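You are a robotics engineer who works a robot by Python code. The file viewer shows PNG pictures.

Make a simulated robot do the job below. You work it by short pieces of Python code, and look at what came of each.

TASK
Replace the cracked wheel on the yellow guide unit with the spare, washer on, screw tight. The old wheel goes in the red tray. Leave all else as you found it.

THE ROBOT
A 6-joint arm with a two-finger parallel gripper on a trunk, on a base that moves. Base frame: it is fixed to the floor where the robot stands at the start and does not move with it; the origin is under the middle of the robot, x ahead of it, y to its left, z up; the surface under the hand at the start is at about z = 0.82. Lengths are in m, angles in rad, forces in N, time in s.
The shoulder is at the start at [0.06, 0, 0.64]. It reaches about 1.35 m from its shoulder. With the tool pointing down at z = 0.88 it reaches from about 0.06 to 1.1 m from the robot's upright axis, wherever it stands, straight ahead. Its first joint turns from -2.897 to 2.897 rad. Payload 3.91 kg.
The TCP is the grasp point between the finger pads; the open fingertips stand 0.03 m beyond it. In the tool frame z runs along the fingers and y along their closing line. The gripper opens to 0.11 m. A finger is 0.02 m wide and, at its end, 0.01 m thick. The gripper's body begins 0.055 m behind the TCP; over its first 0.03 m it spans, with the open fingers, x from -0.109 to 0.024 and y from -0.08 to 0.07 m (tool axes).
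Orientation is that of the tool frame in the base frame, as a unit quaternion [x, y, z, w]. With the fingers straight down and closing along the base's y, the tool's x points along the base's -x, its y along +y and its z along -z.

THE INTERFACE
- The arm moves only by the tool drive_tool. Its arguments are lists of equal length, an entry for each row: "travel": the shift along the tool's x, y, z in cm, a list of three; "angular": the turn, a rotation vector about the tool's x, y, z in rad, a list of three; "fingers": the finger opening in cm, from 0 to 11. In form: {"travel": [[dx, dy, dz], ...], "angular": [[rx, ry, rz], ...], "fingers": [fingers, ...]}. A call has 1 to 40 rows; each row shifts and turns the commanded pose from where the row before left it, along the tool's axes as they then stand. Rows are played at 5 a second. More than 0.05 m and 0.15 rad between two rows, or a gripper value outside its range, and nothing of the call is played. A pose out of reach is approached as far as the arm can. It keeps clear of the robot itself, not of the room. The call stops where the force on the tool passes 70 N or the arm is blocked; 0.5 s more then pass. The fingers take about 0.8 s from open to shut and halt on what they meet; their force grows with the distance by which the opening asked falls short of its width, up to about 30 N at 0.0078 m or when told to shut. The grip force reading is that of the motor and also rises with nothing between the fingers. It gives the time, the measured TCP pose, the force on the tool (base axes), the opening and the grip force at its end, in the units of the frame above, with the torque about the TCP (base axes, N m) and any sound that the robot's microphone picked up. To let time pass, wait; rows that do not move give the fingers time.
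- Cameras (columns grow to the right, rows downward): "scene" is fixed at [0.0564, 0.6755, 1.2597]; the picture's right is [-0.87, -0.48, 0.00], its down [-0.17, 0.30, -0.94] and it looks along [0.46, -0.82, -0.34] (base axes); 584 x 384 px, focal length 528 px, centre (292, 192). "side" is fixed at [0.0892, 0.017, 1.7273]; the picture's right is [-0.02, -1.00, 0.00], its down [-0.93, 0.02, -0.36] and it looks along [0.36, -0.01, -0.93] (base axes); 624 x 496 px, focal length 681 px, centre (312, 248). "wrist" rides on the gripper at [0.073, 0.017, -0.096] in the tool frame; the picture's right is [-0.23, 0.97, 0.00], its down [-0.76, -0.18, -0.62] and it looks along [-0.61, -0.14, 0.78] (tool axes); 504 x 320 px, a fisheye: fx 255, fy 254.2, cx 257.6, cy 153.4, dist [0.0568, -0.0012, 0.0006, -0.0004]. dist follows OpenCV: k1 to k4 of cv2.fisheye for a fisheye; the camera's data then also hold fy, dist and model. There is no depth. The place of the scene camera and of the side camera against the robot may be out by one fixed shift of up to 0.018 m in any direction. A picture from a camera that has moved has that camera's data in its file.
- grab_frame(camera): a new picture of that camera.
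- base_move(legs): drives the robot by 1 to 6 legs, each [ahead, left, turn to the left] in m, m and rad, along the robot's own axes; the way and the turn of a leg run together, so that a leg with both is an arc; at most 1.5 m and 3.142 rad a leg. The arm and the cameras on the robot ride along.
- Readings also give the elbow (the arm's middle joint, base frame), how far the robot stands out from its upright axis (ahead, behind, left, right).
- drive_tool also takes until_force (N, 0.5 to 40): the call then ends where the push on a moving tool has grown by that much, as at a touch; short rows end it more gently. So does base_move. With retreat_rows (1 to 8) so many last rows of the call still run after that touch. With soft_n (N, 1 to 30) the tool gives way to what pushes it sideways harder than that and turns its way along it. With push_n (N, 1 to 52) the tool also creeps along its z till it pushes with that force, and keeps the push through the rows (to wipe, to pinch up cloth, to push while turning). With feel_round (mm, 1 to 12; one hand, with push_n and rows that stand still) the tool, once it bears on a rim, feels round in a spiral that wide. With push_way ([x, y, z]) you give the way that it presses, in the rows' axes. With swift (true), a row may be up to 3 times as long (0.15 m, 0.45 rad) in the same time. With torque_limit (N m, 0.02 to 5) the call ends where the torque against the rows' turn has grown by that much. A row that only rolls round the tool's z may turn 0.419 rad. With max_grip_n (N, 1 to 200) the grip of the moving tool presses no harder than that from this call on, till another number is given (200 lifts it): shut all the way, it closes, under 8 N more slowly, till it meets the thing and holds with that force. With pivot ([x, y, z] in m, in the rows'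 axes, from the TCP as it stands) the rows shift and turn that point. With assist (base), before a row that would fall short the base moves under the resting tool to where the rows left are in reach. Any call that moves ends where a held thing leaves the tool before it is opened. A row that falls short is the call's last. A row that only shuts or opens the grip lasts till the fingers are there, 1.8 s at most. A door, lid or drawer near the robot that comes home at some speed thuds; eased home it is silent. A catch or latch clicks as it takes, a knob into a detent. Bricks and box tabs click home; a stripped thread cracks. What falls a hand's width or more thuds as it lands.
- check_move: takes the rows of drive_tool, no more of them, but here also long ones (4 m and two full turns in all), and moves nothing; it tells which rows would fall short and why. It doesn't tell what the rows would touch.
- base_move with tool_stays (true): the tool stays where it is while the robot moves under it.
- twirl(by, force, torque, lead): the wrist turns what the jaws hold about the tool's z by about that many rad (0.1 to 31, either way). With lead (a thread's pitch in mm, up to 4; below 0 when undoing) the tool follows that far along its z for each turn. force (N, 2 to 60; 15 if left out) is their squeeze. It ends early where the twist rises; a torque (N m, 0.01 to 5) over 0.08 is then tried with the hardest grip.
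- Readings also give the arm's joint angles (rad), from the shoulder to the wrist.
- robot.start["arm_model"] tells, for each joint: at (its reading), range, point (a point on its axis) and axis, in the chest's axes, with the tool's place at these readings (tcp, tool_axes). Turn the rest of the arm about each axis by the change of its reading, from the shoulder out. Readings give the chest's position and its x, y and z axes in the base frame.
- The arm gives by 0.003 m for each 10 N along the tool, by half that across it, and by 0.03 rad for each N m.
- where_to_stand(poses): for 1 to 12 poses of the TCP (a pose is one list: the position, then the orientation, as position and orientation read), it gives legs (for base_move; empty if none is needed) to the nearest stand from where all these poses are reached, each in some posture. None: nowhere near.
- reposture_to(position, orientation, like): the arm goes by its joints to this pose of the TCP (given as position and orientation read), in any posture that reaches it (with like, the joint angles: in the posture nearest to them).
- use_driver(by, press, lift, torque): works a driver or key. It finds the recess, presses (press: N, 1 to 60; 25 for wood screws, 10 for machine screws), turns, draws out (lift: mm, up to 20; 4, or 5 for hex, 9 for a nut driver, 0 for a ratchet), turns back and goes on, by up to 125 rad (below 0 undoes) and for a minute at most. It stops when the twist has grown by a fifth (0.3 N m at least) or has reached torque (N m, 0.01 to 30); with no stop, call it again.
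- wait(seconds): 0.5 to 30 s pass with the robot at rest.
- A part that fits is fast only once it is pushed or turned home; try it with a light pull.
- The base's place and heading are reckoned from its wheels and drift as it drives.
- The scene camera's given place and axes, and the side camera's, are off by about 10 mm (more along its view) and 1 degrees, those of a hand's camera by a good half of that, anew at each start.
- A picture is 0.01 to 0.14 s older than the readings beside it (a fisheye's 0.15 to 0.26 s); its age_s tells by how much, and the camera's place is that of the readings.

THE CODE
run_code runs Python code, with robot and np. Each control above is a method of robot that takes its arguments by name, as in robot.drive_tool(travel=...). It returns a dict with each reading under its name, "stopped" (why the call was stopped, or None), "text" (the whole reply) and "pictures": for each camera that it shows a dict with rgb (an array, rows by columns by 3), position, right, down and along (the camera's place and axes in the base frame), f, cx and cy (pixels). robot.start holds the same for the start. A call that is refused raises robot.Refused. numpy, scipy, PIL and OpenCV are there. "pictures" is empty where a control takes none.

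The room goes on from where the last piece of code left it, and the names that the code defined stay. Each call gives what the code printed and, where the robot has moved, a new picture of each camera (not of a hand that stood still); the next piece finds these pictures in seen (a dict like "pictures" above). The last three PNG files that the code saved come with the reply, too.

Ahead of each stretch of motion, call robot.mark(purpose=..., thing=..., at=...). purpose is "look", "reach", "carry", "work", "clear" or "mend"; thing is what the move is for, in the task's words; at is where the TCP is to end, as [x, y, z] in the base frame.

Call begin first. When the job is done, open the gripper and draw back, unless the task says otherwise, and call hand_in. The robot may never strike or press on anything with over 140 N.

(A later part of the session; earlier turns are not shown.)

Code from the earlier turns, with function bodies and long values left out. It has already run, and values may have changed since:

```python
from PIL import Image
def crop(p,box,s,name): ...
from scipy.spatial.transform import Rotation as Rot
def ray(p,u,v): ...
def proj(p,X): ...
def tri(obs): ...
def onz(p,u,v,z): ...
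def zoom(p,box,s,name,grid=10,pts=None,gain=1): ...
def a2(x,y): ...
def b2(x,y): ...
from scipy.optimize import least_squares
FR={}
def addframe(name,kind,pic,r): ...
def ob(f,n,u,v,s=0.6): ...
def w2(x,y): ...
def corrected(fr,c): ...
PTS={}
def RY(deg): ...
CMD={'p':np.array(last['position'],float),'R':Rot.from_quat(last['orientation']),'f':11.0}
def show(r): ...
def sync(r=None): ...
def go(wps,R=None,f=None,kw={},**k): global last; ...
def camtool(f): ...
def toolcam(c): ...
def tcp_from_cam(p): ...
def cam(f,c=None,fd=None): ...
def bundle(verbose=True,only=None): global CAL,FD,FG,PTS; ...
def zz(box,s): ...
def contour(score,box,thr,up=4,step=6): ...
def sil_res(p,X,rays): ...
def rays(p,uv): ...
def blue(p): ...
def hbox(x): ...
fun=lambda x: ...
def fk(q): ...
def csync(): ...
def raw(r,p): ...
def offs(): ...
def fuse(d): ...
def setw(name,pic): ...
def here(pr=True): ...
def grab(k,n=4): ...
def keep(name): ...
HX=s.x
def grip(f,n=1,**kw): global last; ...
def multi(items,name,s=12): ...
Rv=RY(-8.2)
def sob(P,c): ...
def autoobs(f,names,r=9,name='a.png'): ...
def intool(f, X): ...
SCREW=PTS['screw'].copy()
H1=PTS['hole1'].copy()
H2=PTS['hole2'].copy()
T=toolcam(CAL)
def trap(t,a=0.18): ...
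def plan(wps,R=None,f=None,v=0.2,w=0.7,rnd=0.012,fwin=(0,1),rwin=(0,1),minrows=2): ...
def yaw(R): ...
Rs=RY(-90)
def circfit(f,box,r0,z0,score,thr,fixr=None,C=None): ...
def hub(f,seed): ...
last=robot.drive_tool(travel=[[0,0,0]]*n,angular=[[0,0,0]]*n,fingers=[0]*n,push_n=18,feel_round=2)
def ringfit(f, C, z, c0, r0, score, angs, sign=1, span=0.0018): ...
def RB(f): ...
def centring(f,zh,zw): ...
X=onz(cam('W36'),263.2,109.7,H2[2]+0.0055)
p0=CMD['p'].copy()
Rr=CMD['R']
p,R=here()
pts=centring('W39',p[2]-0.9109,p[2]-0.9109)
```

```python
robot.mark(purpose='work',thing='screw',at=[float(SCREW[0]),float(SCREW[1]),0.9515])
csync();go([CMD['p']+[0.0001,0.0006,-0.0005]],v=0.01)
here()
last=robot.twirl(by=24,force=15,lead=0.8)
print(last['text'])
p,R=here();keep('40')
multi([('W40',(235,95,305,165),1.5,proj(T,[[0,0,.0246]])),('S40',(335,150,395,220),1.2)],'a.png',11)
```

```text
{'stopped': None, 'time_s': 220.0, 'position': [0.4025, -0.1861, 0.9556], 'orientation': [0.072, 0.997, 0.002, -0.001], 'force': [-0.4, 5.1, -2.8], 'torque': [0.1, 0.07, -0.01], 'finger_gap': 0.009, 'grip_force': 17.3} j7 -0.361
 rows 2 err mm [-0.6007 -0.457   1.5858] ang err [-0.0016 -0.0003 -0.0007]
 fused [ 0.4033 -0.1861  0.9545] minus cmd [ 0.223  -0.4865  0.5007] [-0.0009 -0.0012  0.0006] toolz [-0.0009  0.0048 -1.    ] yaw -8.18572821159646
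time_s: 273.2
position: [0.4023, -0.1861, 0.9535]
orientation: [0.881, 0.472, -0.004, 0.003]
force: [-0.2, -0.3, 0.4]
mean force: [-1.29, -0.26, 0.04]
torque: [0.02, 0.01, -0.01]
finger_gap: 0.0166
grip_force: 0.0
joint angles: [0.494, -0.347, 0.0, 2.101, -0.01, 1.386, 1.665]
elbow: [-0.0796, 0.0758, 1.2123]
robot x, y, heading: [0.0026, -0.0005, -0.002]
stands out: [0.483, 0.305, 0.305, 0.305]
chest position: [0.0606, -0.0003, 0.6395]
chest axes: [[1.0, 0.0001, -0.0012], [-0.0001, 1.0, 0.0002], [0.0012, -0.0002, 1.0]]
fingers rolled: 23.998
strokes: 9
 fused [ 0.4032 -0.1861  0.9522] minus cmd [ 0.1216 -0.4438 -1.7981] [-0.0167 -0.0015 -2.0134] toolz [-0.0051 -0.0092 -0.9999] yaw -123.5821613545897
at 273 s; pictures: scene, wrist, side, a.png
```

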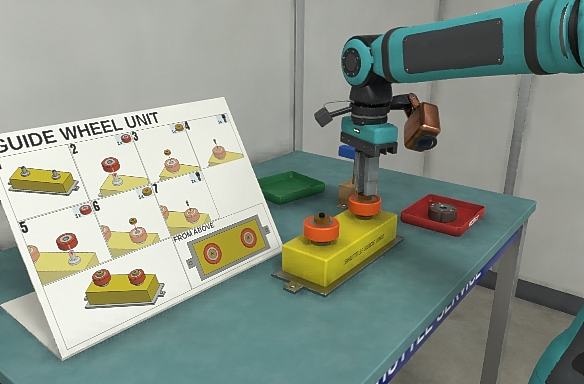

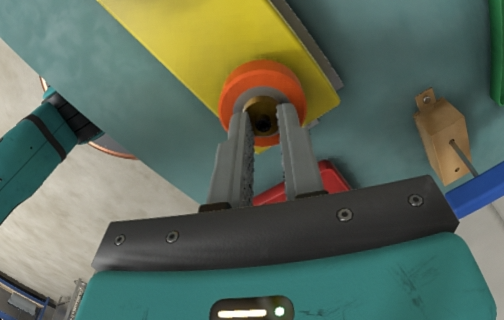

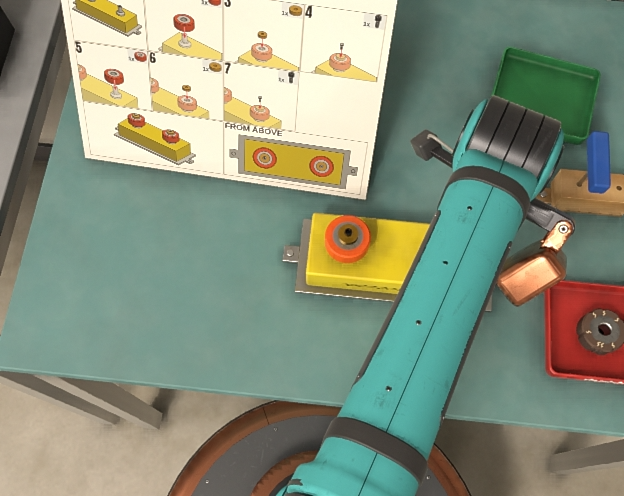

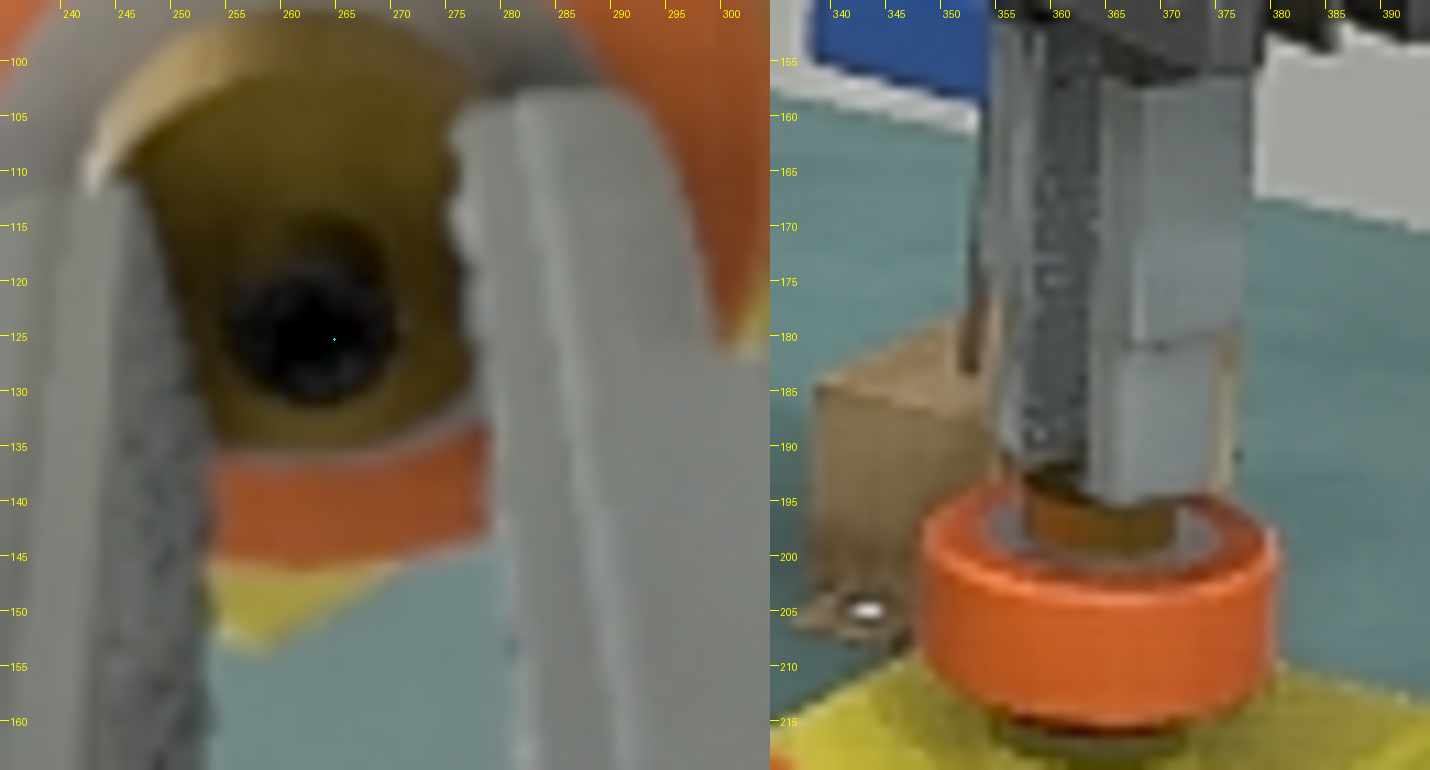

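```python
HV=[]
for f,box in[('W14',(115,8,378,110)),('W36',(108,5,380,115)),('S22',(328,138,380,168)),('D22',(575,120,618,200))]:
    b=blue(FR[f][1]);c=contour(b,box,25);m=c.mean(0).astype(int);lev=b[m[1],m[0]]
    c=contour(b,box,(lev-10)/2,step=30 if f[0]=='W' else 6);HV.append((f,c,rays(cam(f),c)))
def fith():
    s=least_squares(lambda x:fun(np.r_[x,HX[6:]]),np.r_[0.504,-0.376,0.936,0,-0.04,-0.14],x_scale=[.001]*3+[.02]*3,loss='soft_l1',f_scale=.5)
    print(s.x,np.std(s.fun),'axis',Rot.from_rotvec(s.x[3:]).apply([0,0,1]),'offset from hole',s.x[:3]-H1);return s.x
HX2=fith()
csync();CMD['f']=1.66;p0=CMD['p'].copy()
robot.mark(purpose='reach',thing='hex key',at=[float(HX2[0]),float(HX2[1]),0.919])
go([(p0[0],p0[1],1.0),(HX2[0]-0.01,HX2[1]+0.02,1.015),(HX2[0],HX2[1],0.995)],R=Rv,f=4.6,v=0.16,rwin=(0.12,0.95),fwin=(0.15,0.8))
p,R=here();keep('41')
b=blue(FR['W41'][1]);c=contour(b,(220,25,310,175),22,step=8);HV.append(('W41',c,rays(cam('W41'),c)))
HX2=fith()
multi([('W41',(170,20,330,180),1.,np.vstack([proj(cam('W41'),hbox(np.r_[HX2,HX[6:]])),proj(cam('W41'),[H2,PTS['tab']])]))],'a.png',6)
multi([('S41',(345,180,385,225),1.2),('S5',(345,180,385,225),1.2),('S8',(345,180,385,225),1.2)],'b.png',12)
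```

```text
[ 0.5038 -0.3754  0.9361  0.0297 -0.0315 -0.146 ] 0.9495671826626079 axis [-0.0336 -0.0273  0.9991] offset from hole [-0.0035  0.0015  0.0727]
{'stopped': None, 'time_s': 278.3, 'position': [0.5022, -0.376, 0.9965], 'orientation': [0.071, 0.997, -0.001, 0.001], 'force': [-0.1, 0.3, -0.2], 'torque': [0.02, -0.03, 0.01], 'finger_gap': 0.0445, 'grip_force': 0.0} j7 -0.562
 rows 22 err mm [-1.5778 -0.6439  1.5   ] ang err [-0.0021 -0.0019  0.0009]
 fused [ 0.5025 -0.3748  0.9968] minus cmd [-1.2319  0.5281  1.8257] [-0.0017 -0.0012  0.0007] toolz [ 0.0012 -0.0017 -1.    ] yaw -8.161432544696876
[ 0.5038 -0.3752  0.9364  0.0044 -0.0356 -0.1452] 0.8344711178818284 axis [-0.0358 -0.0018  0.9994] offset from hole [-0.0034  0.0016  0.073 ]
at 278 s; pictures: scene, wrist, side, a.png, b.png
```

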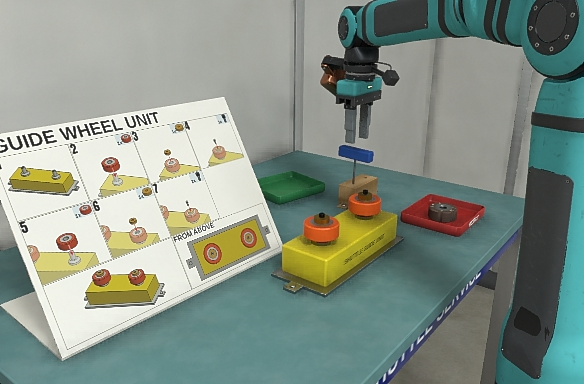

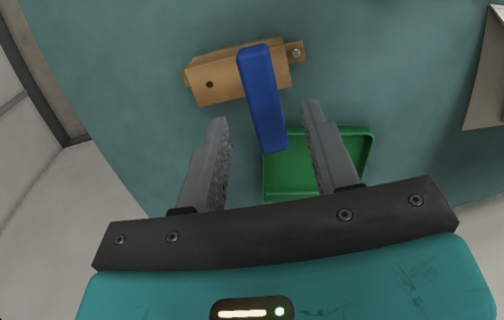

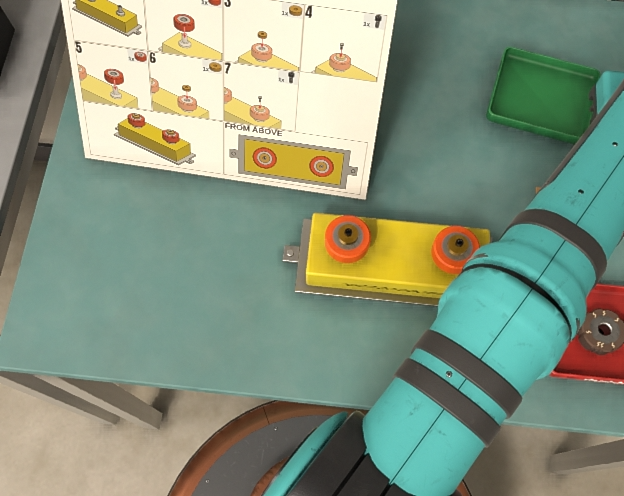

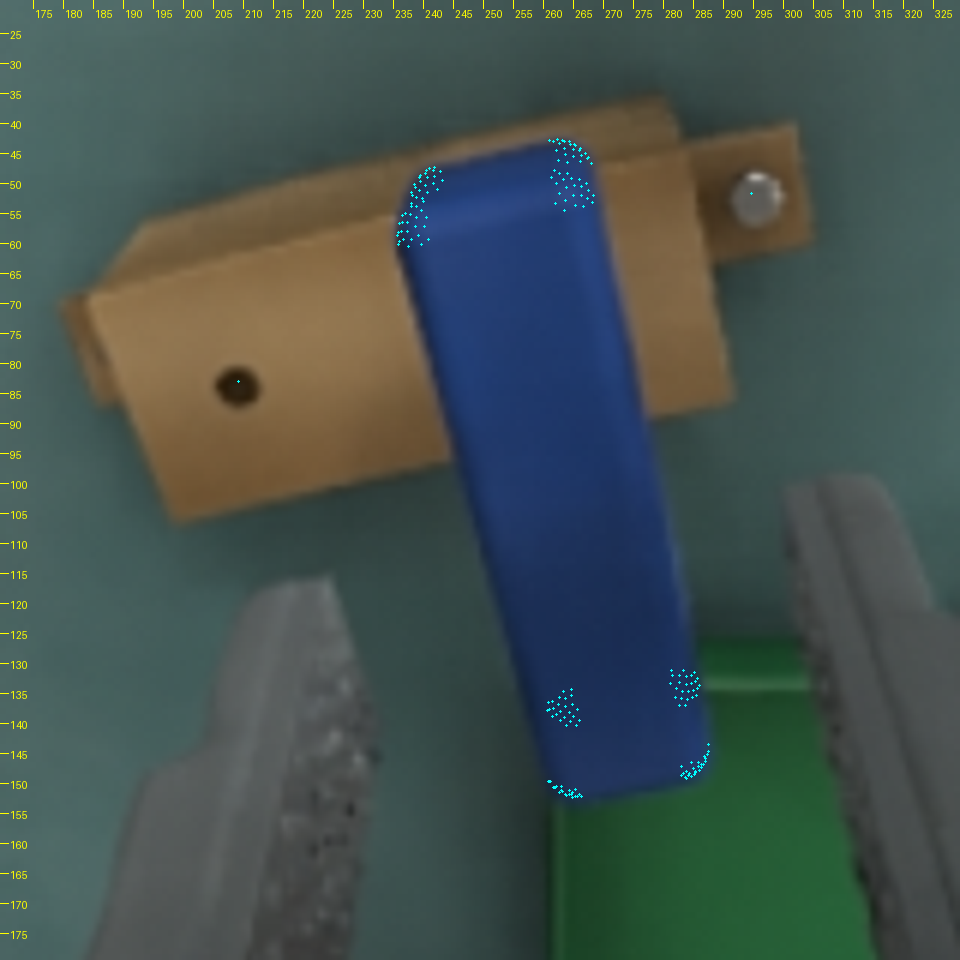

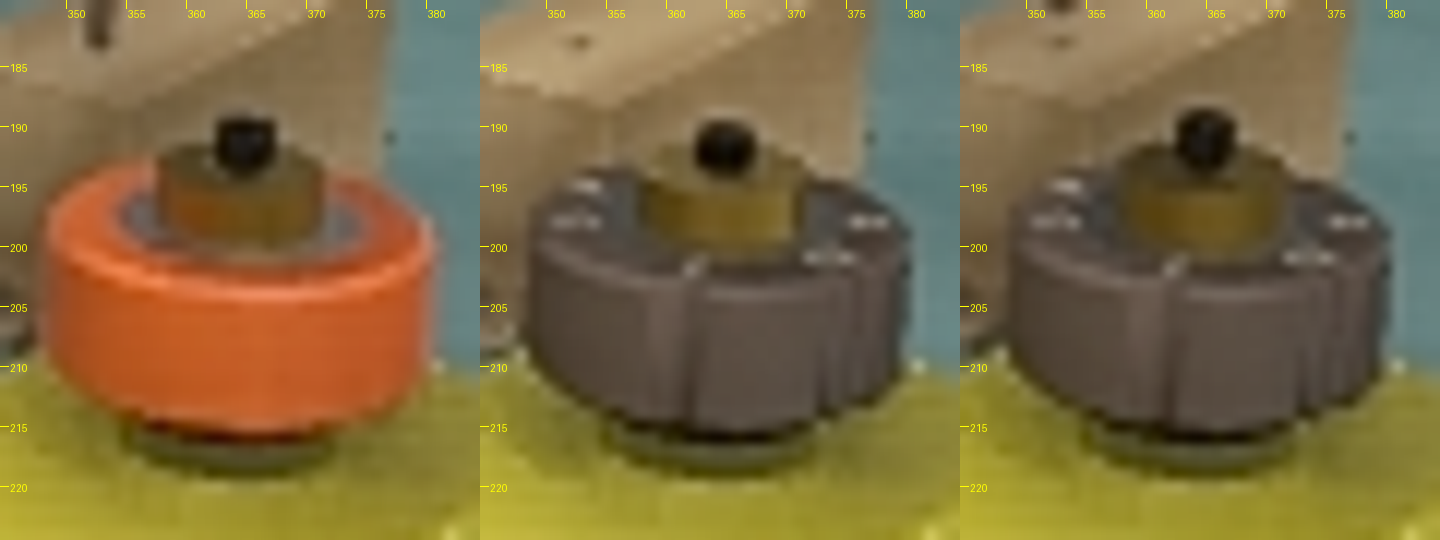

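```python
Rk=Rot.from_rotvec(np.array([0.144,0.990,0])*-0.037)*RY(-8.3);print(Rk.apply([0,0,1]))
csync()
go([(0.5046,-0.3768,0.9185)],R=Rk,f=4.2,v=0.11)
p,R=here();keep('42')
b=blue(FR['W42'][1]);c=contour(b,(205,70,300,160),22,step=10);c=c[c[:,1]<155]
rr=rays(T,c)
Rh=R.inv()*Rot.from_rotvec(HX2[3:]);ch=R.inv().apply(HX2[:3]-p)
s=least_squares(lambda x:np.r_[sil_res(T,hbox(np.r_[x,Rh.as_rotvec(),HX[6:]]),rr),(x[2]-ch[2])/0.0005],ch,x_scale=.001,loss='soft_l1',f_scale=.5)
print('handle in tool: by pose',ch,'by picture',s.x,np.std(s.fun),'axis',Rh.apply([0,0,-1]))
```

```text
[ 0.0366 -0.0053 -0.9993]
{'stopped': None, 'time_s': 280.1, 'position': [0.5046, -0.3775, 0.918], 'orientation': [0.071, 0.997, -0.003, 0.016], 'force': [-0.1, 0.5, 0.7], 'torque': [-0.01, 0.01, 0.0], 'finger_gap': 0.0414, 'grip_force': 0.1} j7 -0.572
 rows 6 err mm [ 0.  -0.7 -0.5] ang err [-0.003   0.0051  0.0026]
 fused [ 0.5055 -0.3766  0.918 ] minus cmd [ 0.8512  0.1974 -0.5457] [-0.0029  0.0036  0.0024] toolz [ 0.0331 -0.0082 -0.9994] yaw -8.154744922273823
handle in tool: by pose [ 0.0012  0.0011 -0.0185] by picture [ 0.0012  0.0008 -0.018 ] 0.21569132893774573 axis [-0.0012  0.0103  0.9999]
at 280 s; pictures: scene, wrist, side
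```

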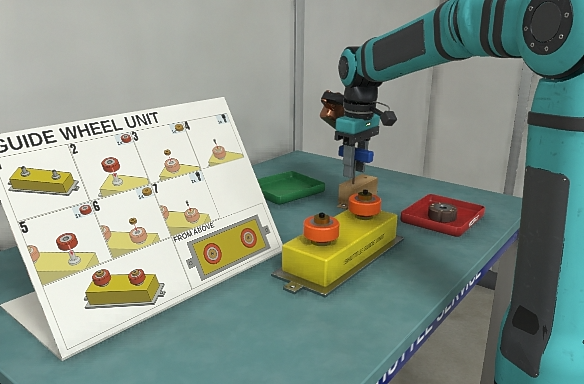

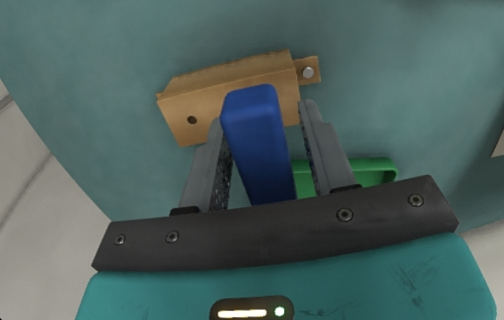

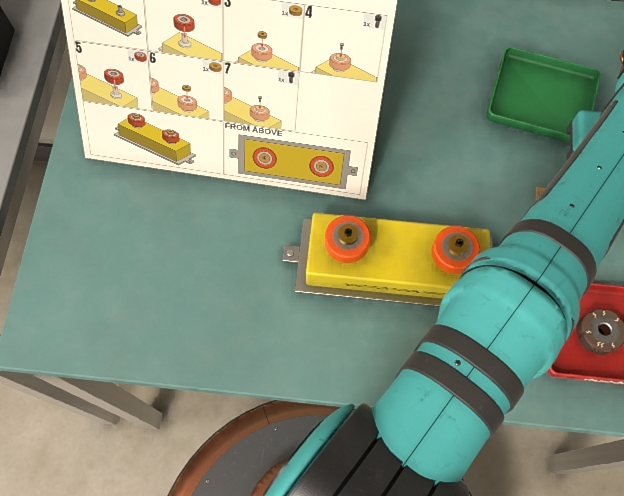

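```python
last=robot.drive_tool(travel=[[0.11,0,0],[0,0,0]],angular=[[0,0,0]]*2,fingers=[3.4,0],max_grip_n=200);CMD['f']=0;show(last)
KEYPOSE2=here()
if 0.015<last['finger_gap']<0.024:
    csync();p0=CMD['p'].copy()
    TIP=np.array([0,0,0.0955]);tgt=SCREW+[0,0,0.0105]-Rv.apply(TIP)
    robot.mark(purpose='carry',thing='hex key',at=tgt.tolist())
    go([p0+CMD['R'].apply([0,0,-0.075]),(0.485,-0.34,1.055),(tgt[0],tgt[1],1.065),tgt],R=Rv,v=0.15,rwin=(0.35,0.8),rnd=0.012)
    p,R=here();keep('43');print('tip-screw',p+R.apply(TIP)-SCREW)
    multi([('W43',(243,52,283,97),1.6),('S43',(345,165,385,210),1.2)],'a.png',16)
    print(proj(cam('W43'),[SCREW+[0,0,.0007],p+R.apply(TIP)]),proj(cam('S43'),[SCREW+[0,0,.0007],p+R.apply(TIP)]))
```

```text
{'stopped': None, 'time_s': 280.8, 'position': [0.5044, -0.3771, 0.9183], 'orientation': [0.071, 0.997, -0.002, 0.018], 'force': [1.4, -0.4, -1.0], 'torque': [-0.02, -0.12, -0.01], 'finger_gap': 0.0213, 'grip_force': 29.9} j7 -0.574
 fused [ 0.5044 -0.3763  0.9183] minus cmd [-0.1811  0.5015 -0.2385] [-0.0012  0.0008  0.0015] toolz [ 0.0358 -0.0064 -0.9993] yaw -8.21153509037692
{'stopped': None, 'time_s': 285.2, 'position': [0.4009, -0.1849, 1.0309], 'orientation': [0.074, 0.997, 0.0, 0.001], 'force': [0.5, -0.2, -0.3], 'torque': [0.03, -0.02, 0.01], 'finger_gap': 0.0212, 'grip_force': 30.3} j7 -0.351
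 rows 18 err mm [-1.279   0.4647 -0.3847] ang err [-0.0001 -0.002  -0.0051]
 fused [ 0.4019 -0.1845  1.0307] minus cmd [-0.2432  0.908  -0.565 ] [-0.0007 -0.0004 -0.0035] toolz [ 0.0004 -0.0007 -1.    ] yaw -8.39829360846445
tip-screw [-0.0002  0.0008  0.0099]
[[262.1644  76.9493]
 [263.1524  80.4133]] [[365.0495 190.0948]
 [365.2399 185.473 ]]
at 285 s; pictures: scene, wrist, side, a.png
```

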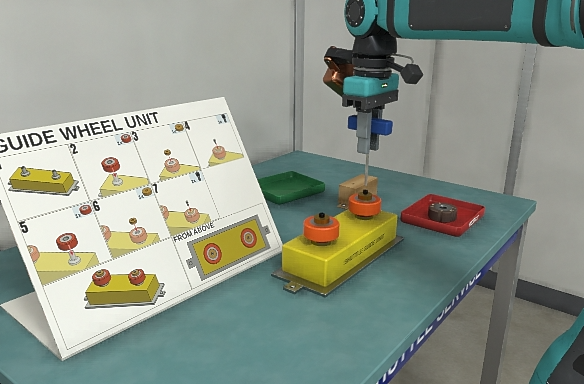

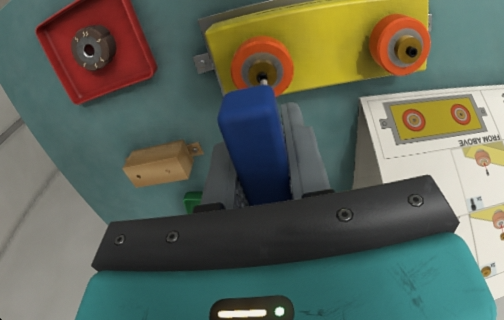

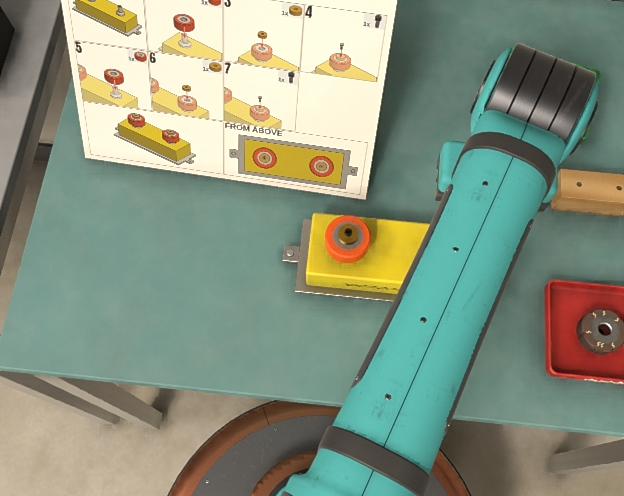

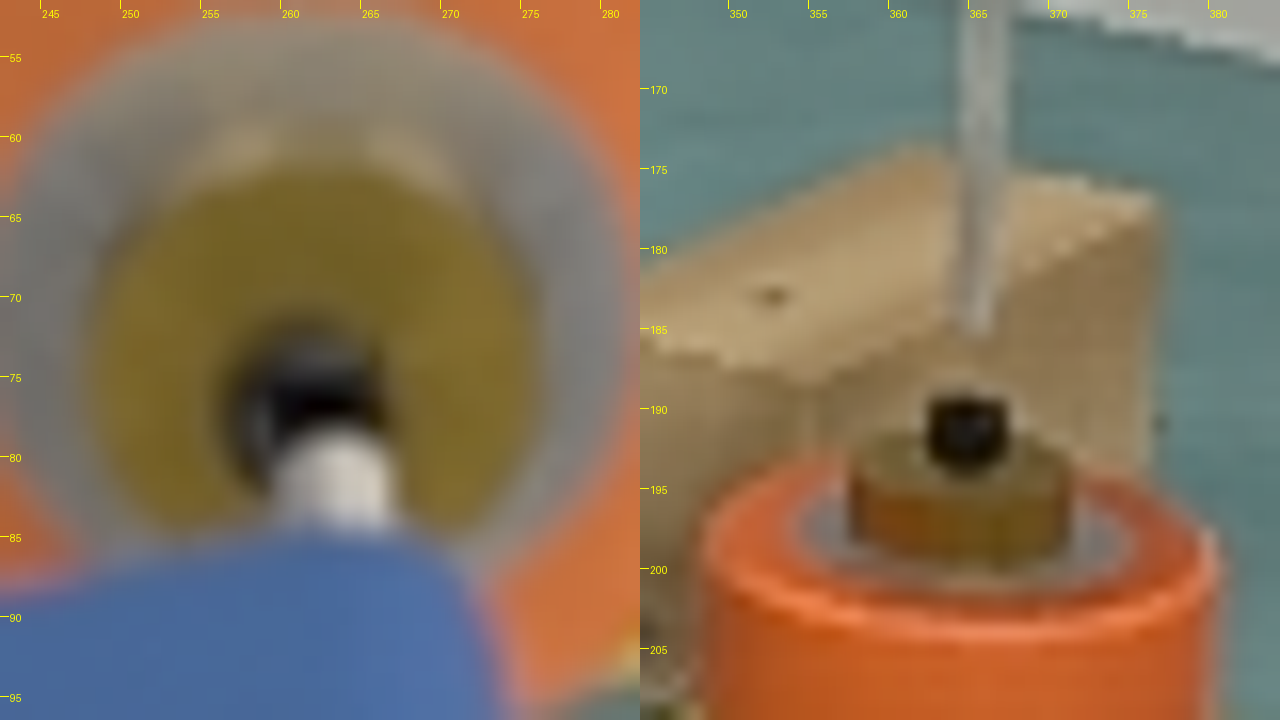

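```python
robot.mark(purpose='work',thing='screw',at=[float(SCREW[0]),float(SCREW[1]),1.019])
csync();go([CMD['p']+[0,-0.0008,-0.003]],v=0.02)
here()
last=robot.use_driver(by=16,press=10,lift=5,torque=0.8)
print(last['text'])
p,R=here();keep('44');print('tip-screw',p+R.apply(TIP)-SCREW)
multi([('W44',(243,52,283,97),1.6),('S44',(345,165,385,210),1.2)],'a.png',16)
```

```text
{'stopped': None, 'time_s': 286.0, 'position': [0.4012, -0.1873, 1.0301], 'orientation': [0.074, 0.997, 0.0, 0.001], 'force': [-0.4, -0.7, -0.6], 'torque': [0.0, -0.01, -0.03], 'finger_gap': 0.0212, 'grip_force': 30.0} j7 -0.353
 rows 2 err mm [-0.7358 -2.0434  2.3802] ang err [ 0.0005 -0.0016 -0.0016]
 fused [ 0.4023 -0.1861  1.0279] minus cmd [ 0.3273 -0.7992  0.1531] [ 0.0001 -0.0007 -0.0012] toolz [ 0.001  -0.0006 -1.    ] yaw -8.466852592173675
time_s: 333.8
position: [0.4018, -0.1866, 1.0166]
orientation: [0.869, 0.495, 0.002, -0.004]
force: [-1.2, -0.4, 1.4]
torque: [0.12, 0.05, -0.04]
finger_gap: 0.0213
grip_force: 29.6
joint angles: [0.506, -0.351, 0.0, 1.986, 0.009, 1.508, 1.597]
elbow: [-0.0833, 0.0808, 1.2135]
robot x, y, heading: [0.0026, -0.0005, -0.002]
stands out: [0.479, 0.305, 0.305, 0.305]
chest position: [0.0604, 0.0002, 0.6399]
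chest axes: [[1.0, 0.0, -0.0012], [0.0, 1.0, 0.0001], [0.0012, -0.0001, 1.0]]
turned: 7.034
stopped: the grip bears no more twist
 fused [ 0.4026 -0.1865  1.0163] minus cmd [  0.6839  -1.2929 -11.3801] [ 0.0068  0.0073 -1.9571] toolz [ 0.0006  0.0083 -1.    ] yaw -120.53293638238816
tip-screw [ 0.0005 -0.0004 -0.0044]
at 334 s; pictures: scene, wrist, side, a.png
```

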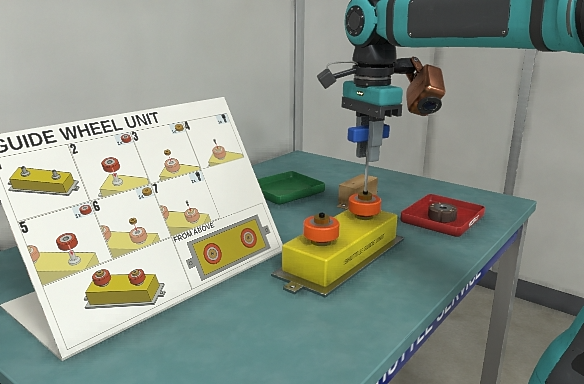

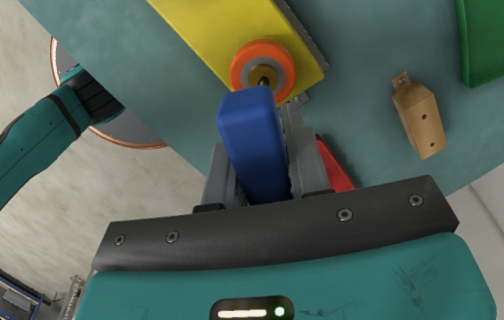

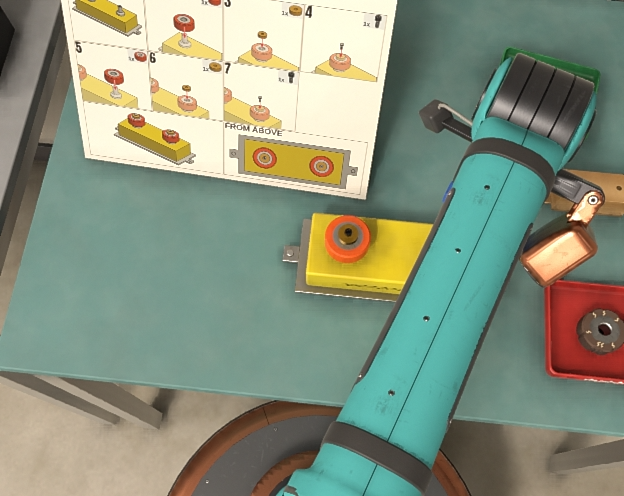

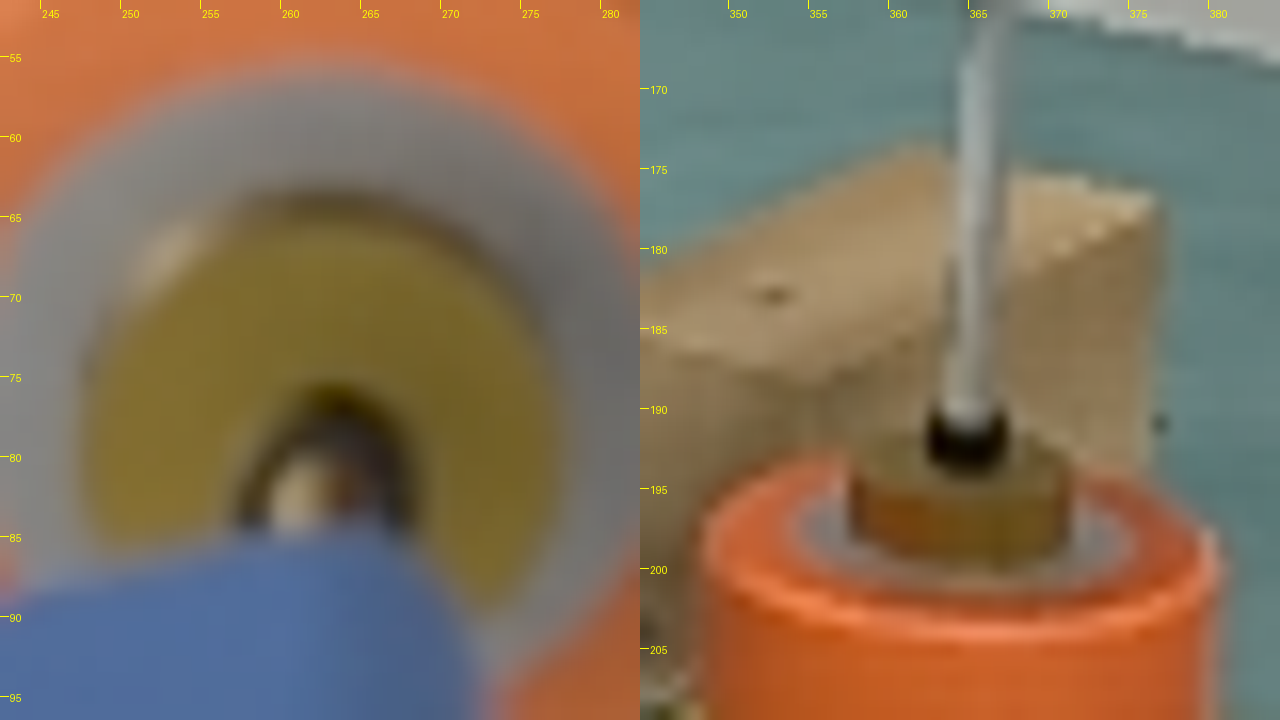

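```python
n=6
last=robot.drive_tool(travel=[[0,0,0.02]]*n+[[0,0,0]]*2,angular=[[0,0,0.03]]*n+[[0,0,0]]*2,fingers=[0]*(n+2),torque_limit=0.7)
print(last['text'])
p,R=here();keep('45')
multi([('W45',(195,50,335,215),1.3),('W44',(195,50,335,215),1.3)],'a.png',5)
```

```text
time_s: 335.3
position: [0.4013, -0.1862, 1.0166]
orientation: [0.886, 0.463, 0.003, -0.001]
force: [0.7, 0.1, 1.1]
torque: [-0.04, -0.01, 0.06]
finger_gap: 0.0213
grip_force: 29.8
joint angles: [0.504, -0.353, 0.0, 1.988, 0.005, 1.504, 1.674]
elbow: [-0.0818, 0.0776, 1.2107]
joints allow a turn about the tool's z of: [1.222, -4.538]
robot x, y, heading: [0.0026, -0.0005, -0.002]
stands out: [0.483, 0.305, 0.305, 0.305]
chest position: [0.0604, 0.0002, 0.6399]
chest axes: [[1.0, -0.0001, -0.0013], [0.0001, 1.0, 0.0002], [0.0013, -0.0002, 1.0]]
stopped in row 5: the torque grew by the amount asked; the commanded pose is now the measured one
 fused [ 0.4021 -0.1864  1.0161] minus cmd [  0.1784  -1.1401 -11.5807] [ 0.0056  0.0012 -2.0314] toolz [ 0.0027  0.0033 -1.    ] yaw -124.7874242824207
at 335 s; pictures: scene, wrist, side, a.png
```

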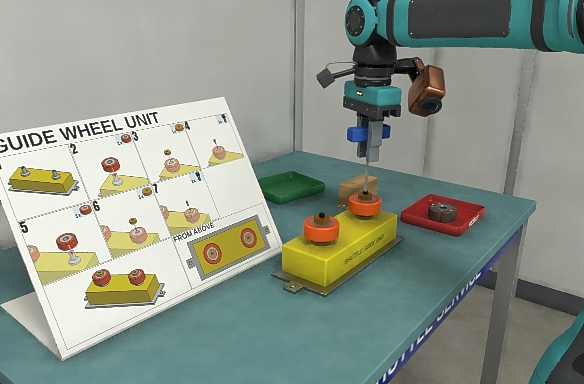

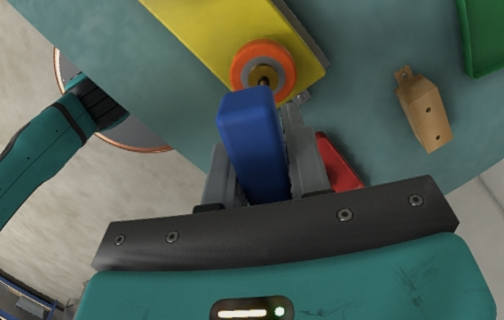

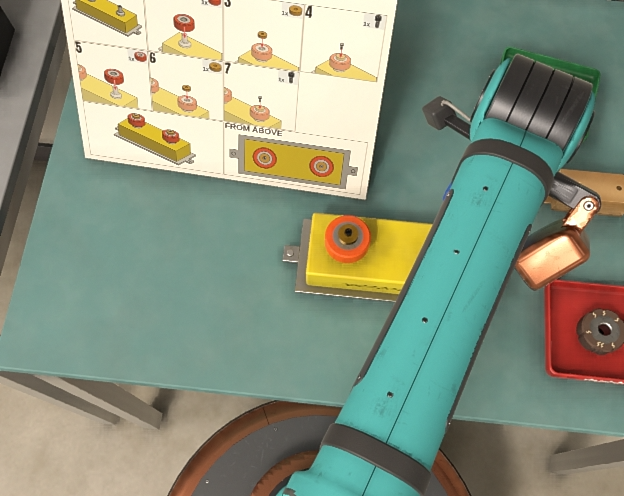

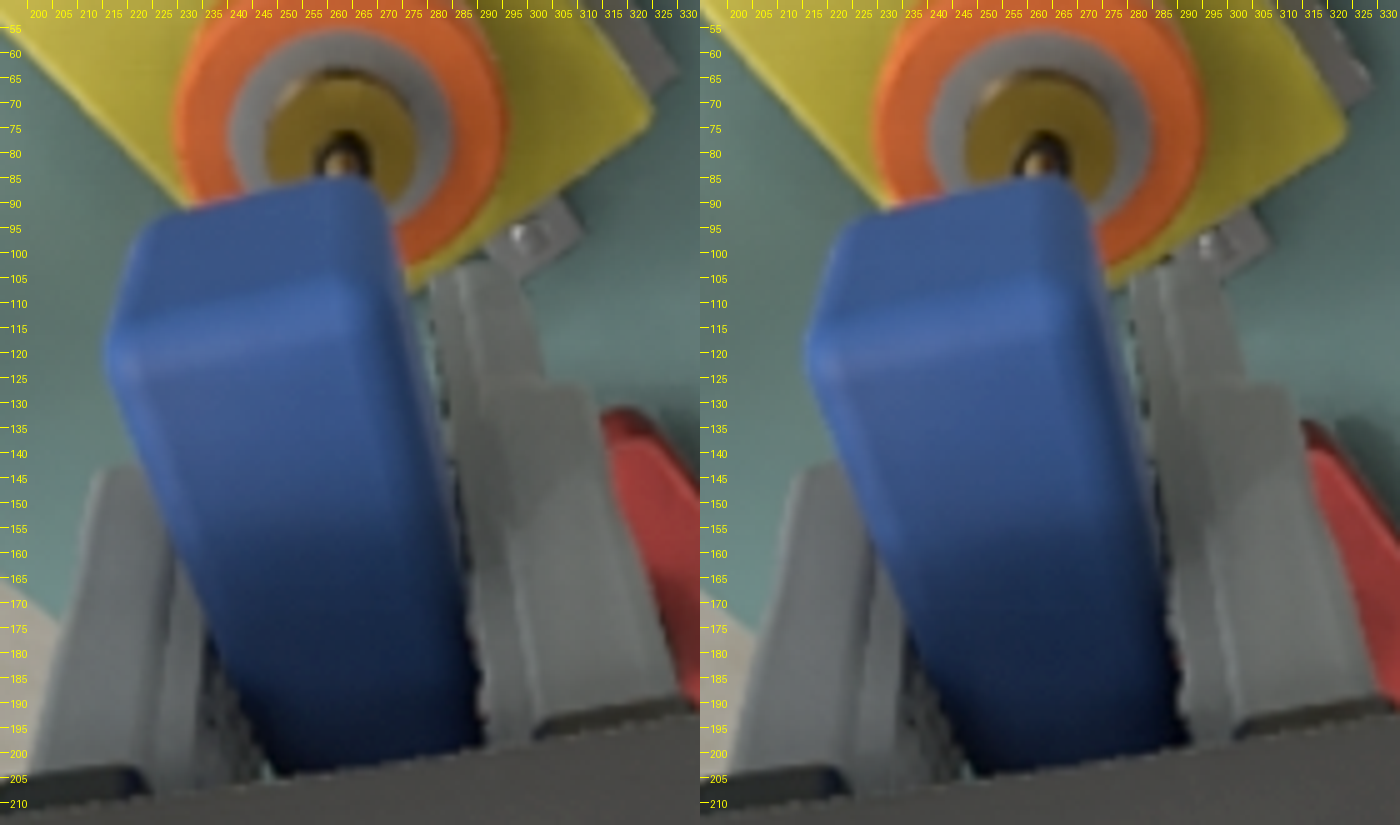

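```python
csync();CMD['f']=0;p0=CMD['p'].copy()
tgt=H1+[0,0.0007,0.005]-Rv.apply(TIP)
robot.mark(purpose='carry',thing='hex key',at=[float(tgt[0]),float(tgt[1]),0.9185])
go([p0+[0,0,0.045],tgt+[0,0,0.06],tgt],R=Rv,v=0.16,w=0.7,rwin=(0.18,0.92),rnd=0.010)
p,R=here();keep('46');print('tip-hole',p+R.apply(TIP)-H1)
multi([('W46',(248,64,278,94),1.3),('S46',(338,168,368,198),1.)],'a.png',22)
print(proj(cam('W46'),[H1,p+R.apply(TIP)]),proj(cam('S46'),[H1,p+R.apply(TIP)]))
multi([('S46',(345,180,385,225),1.2),('S5',(345,180,385,225),1.2)],'b.png',14)
```

```text
{'stopped': None, 'time_s': 340.8, 'position': [0.509, -0.3779, 0.9637], 'orientation': [0.071, 0.997, 0.001, -0.003], 'force': [-0.7, 0.0, -0.3], 'torque': [-0.03, -0.02, -0.01], 'finger_gap': 0.0212, 'grip_force': 30.3} j7 -0.56
 rows 24 err mm [ 1.7641 -1.763  -0.2088] ang err [0.0024 0.0058 0.0009]
 fused [ 0.5086 -0.3772  0.9641] minus cmd [ 1.4112 -1.0663  0.1781] [0.002  0.0036 0.0017] toolz [-0.0036  0.002  -1.    ] yaw -8.100099197180217
tip-hole [ 0.0011 -0.0002  0.0052]
[[262.8065  77.0022]
 [263.1524  80.4133]] [[352.6288 183.3295]
 [352.3229 181.0565]]
at 341 s; pictures: scene, wrist, side, a.png, b.png
```

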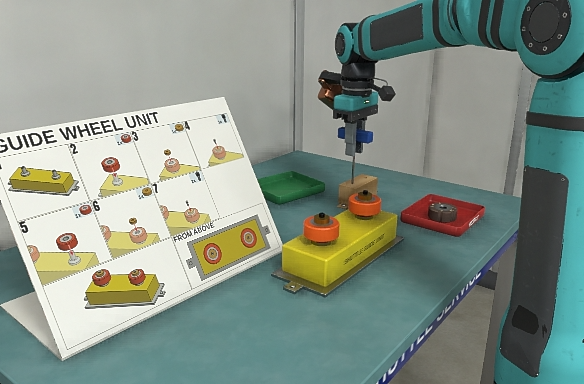

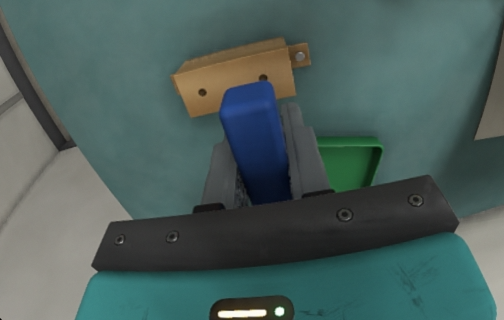

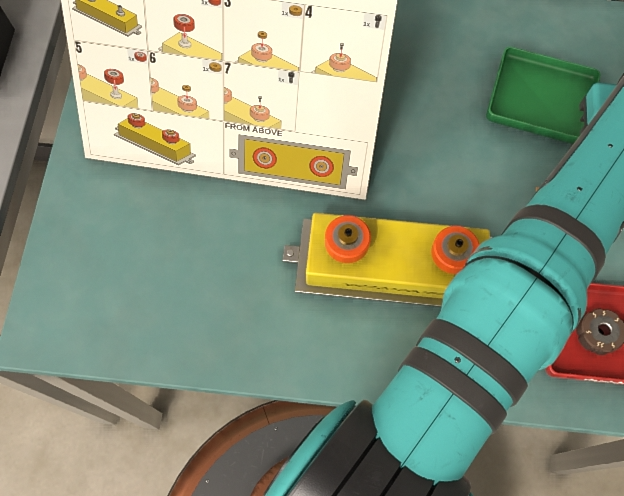

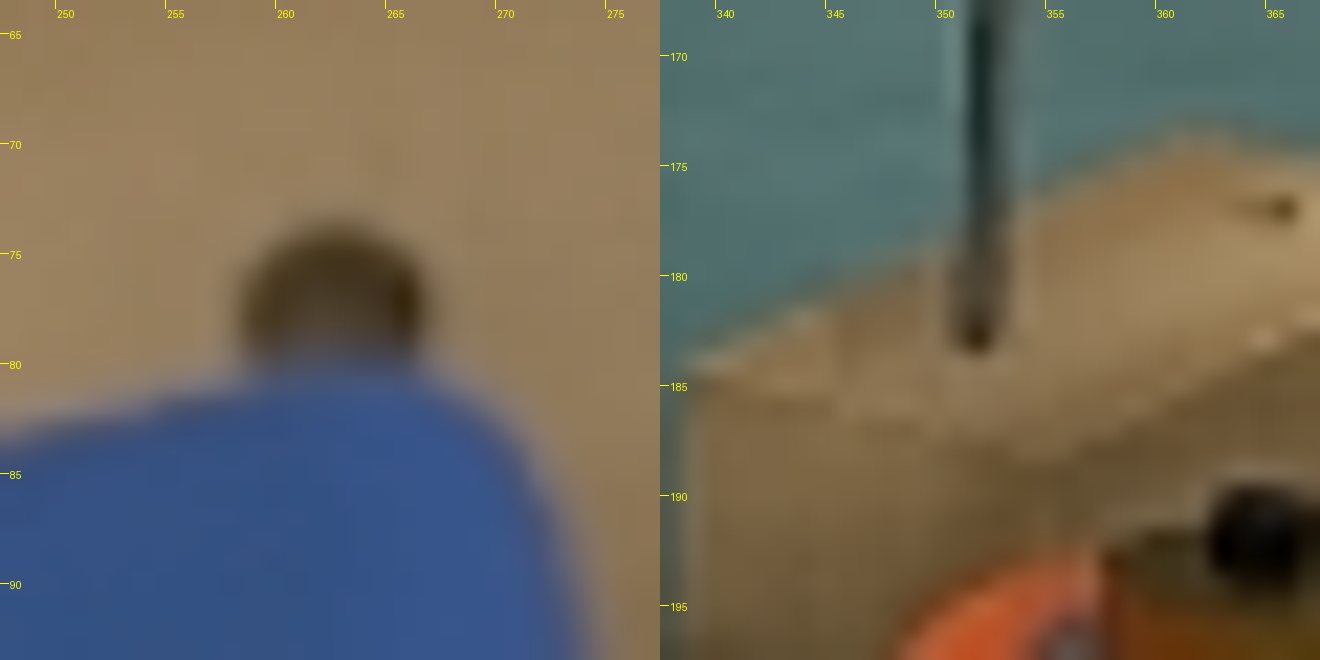

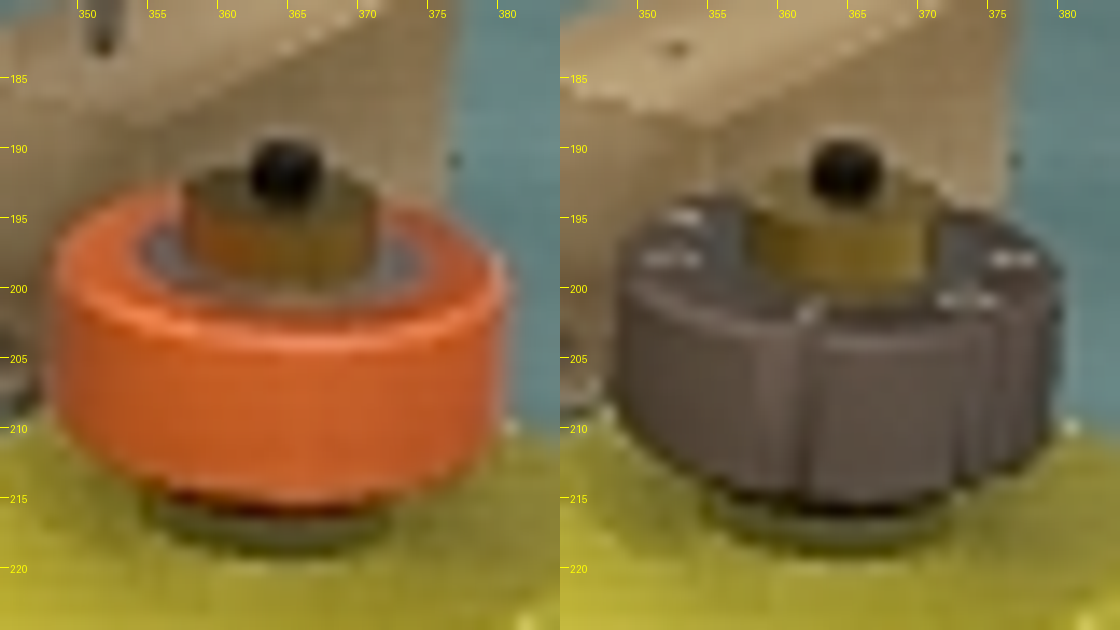

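```python
def htool(n):
    _,_,M,pp=FR['W'+n];Rt=Rot.from_matrix(M)
    b=blue(FR['W'+n][1]);c=contour(b,(205,70,300,160),22,step=10);c=c[c[:,1]<155];rr=rays(T,c)
    s=least_squares(lambda x:np.r_[sil_res(T,hbox(np.r_[x,HX[6:]]),rr),x[3:]/0.03],[0,0,-.018,0,0,0],x_scale=[.001]*3+[.02]*3,loss='soft_l1',f_scale=.5)
    print(n,s.x,np.std(s.fun))
for n in('9','43','45','46'): htool(n)
multi([('S46',(330,115,380,190),1.),('S9',(330,115,380,190),1.),('S8',(330,115,380,190),1.)],'a.png',10)
```

```text
9 [ 0.001  -0.     -0.0187 -0.0062 -0.0173  0.0001] 0.2697061185446259
43 [ 0.0015  0.0003 -0.0195  0.0101 -0.0289 -0.0042] 0.29138312116350584
45 [ 0.0013 -0.0011 -0.0191  0.004  -0.0082  0.008 ] 0.7037027068036404
46 [ 0.0008 -0.0001 -0.0132 -0.0065 -0.0076 -0.003 ] 0.32021918209989453
at 341 s; pictures: a.png
```

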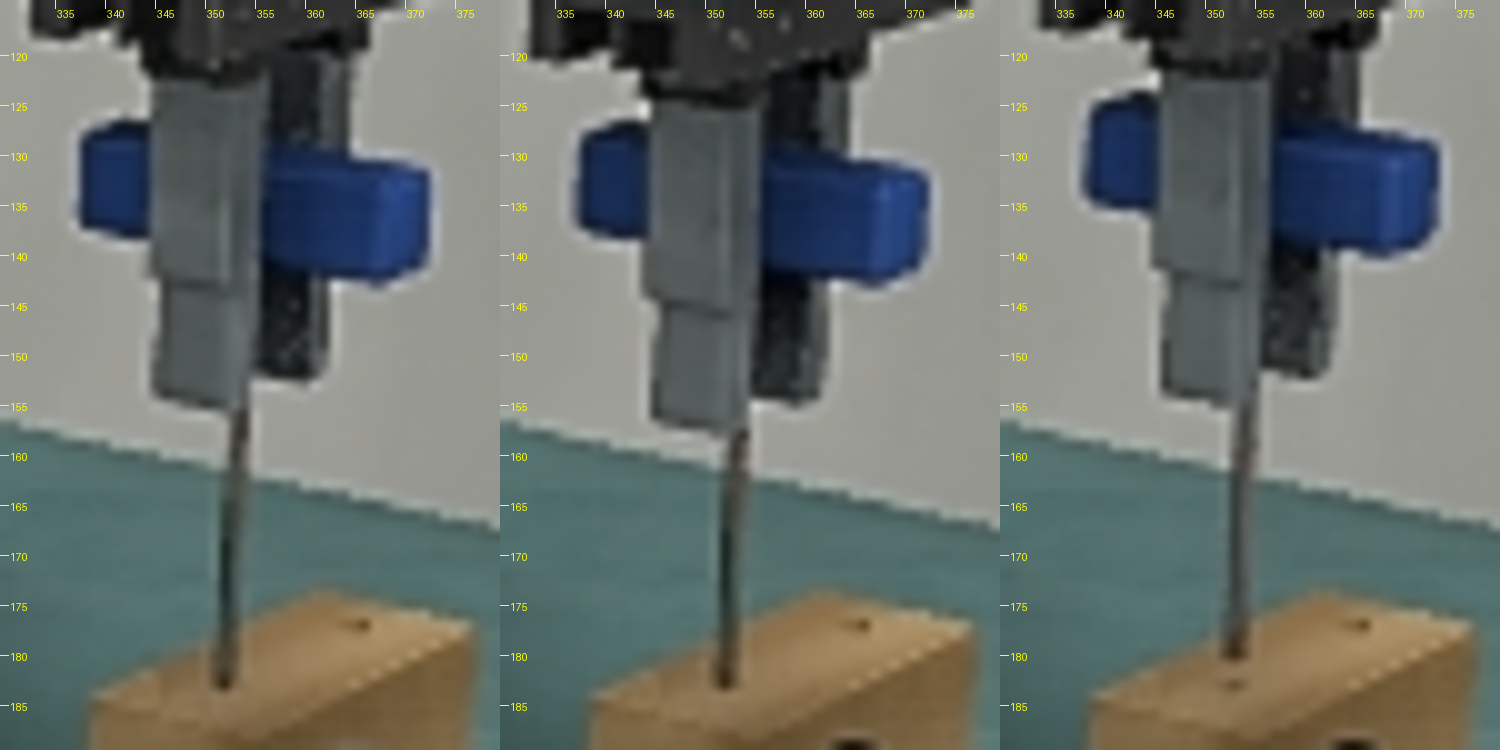

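```python
csync();p0=CMD['p'].copy();d=np.array([-0.0014,0.0001,0])
go([p0+d,(p0[0]+d[0],p0[1]+d[1],0.924)],v=0.03,rnd=0,kw=dict(until_force=6))
p,R=here()
```

```text
{'stopped': None, 'time_s': 343.4, 'position': [0.5065, -0.3761, 0.9239], 'orientation': [0.071, 0.997, 0.001, -0.001], 'force': [-0.6, -2.4, 0.5], 'torque': [-0.16, 0.02, 0.0], 'finger_gap': 0.0212, 'grip_force': 29.9} j7 -0.56
 rows 11 err mm [-0.7472  1.0033 -0.1   ] ang err [ 0.0002 -0.0017 -0.0008]
 fused [ 0.5062 -0.3753  0.9242] minus cmd [-1.0858  1.8433  0.2078] [-0.0021 -0.0038 -0.0002] toolz [ 0.0003 -0.0002 -1.    ] yaw -8.110051771724326
at 343 s; pictures: scene, wrist, side
```

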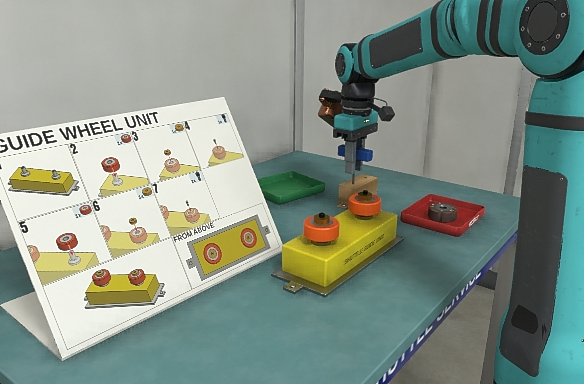

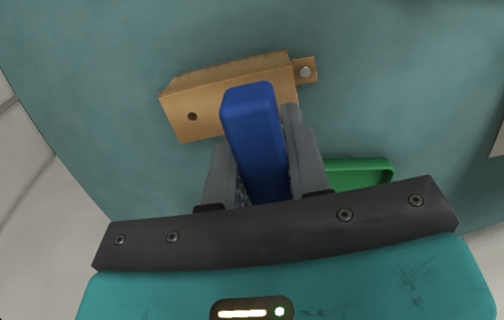

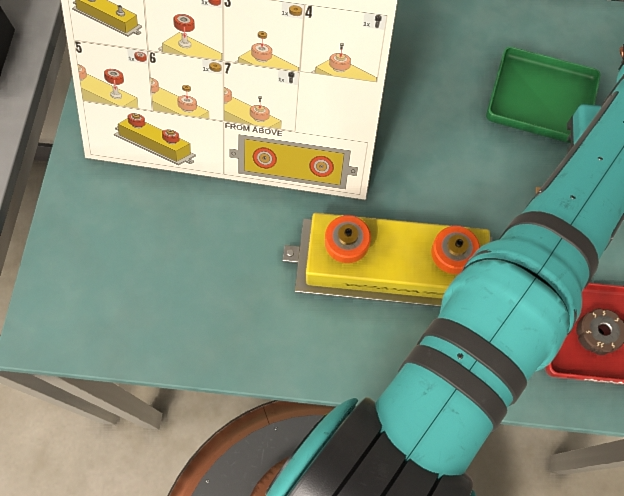

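```python
robot.mark(purpose='clear',thing='hex key',at=[0.47,-0.39,1.10])
grip(4.6)
csync();p0=CMD['p'].copy()
go([(p0[0],p0[1],1.02),(0.47,-0.39,1.10)],f=8,fwin=(0.4,1),v=0.18)
keep('47')
multi([('S47',(250,130,500,300)),('S0',(250,130,500,300))],'/tmp/x.bmp',3)
Image.fromarray(np.vstack([FR['S47'][1]['rgb'][130:300,240:510],FR['S0'][1]['rgb'][130:300,240:510]])).resize((1080,1360),Image.BICUBIC).save('a.png')
multi([('S47',(345,180,385,225),1.2),('S0',(345,180,385,225),1.2),('S47',(301,205,341,250),1.2)],'b.png',12)
```

```text
{'stopped': None, 'time_s': 344.0, 'position': [0.507, -0.376, 0.9234], 'orientation': [0.071, 0.997, 0.001, -0.001], 'force': [-0.2, -0.6, 0.3], 'torque': [-0.02, 0.01, 0.01], 'finger_gap': 0.0463, 'grip_force': 0.1} j7 -0.56
{'stopped': None, 'time_s': 346.3, 'position': [0.4685, -0.39, 1.1005], 'orientation': [0.07, 0.998, 0.002, 0.001], 'force': [-1.1, 0.3, 0.0], 'torque': [0.0, -0.03, 0.01], 'finger_gap': 0.0806, 'grip_force': 0.1} j7 -0.627
 rows 8 err mm [-1.5 -0.   0.5] ang err [ 0.0044 -0.002   0.0014]
at 346 s; pictures: scene, wrist, side, a.png, b.png
```

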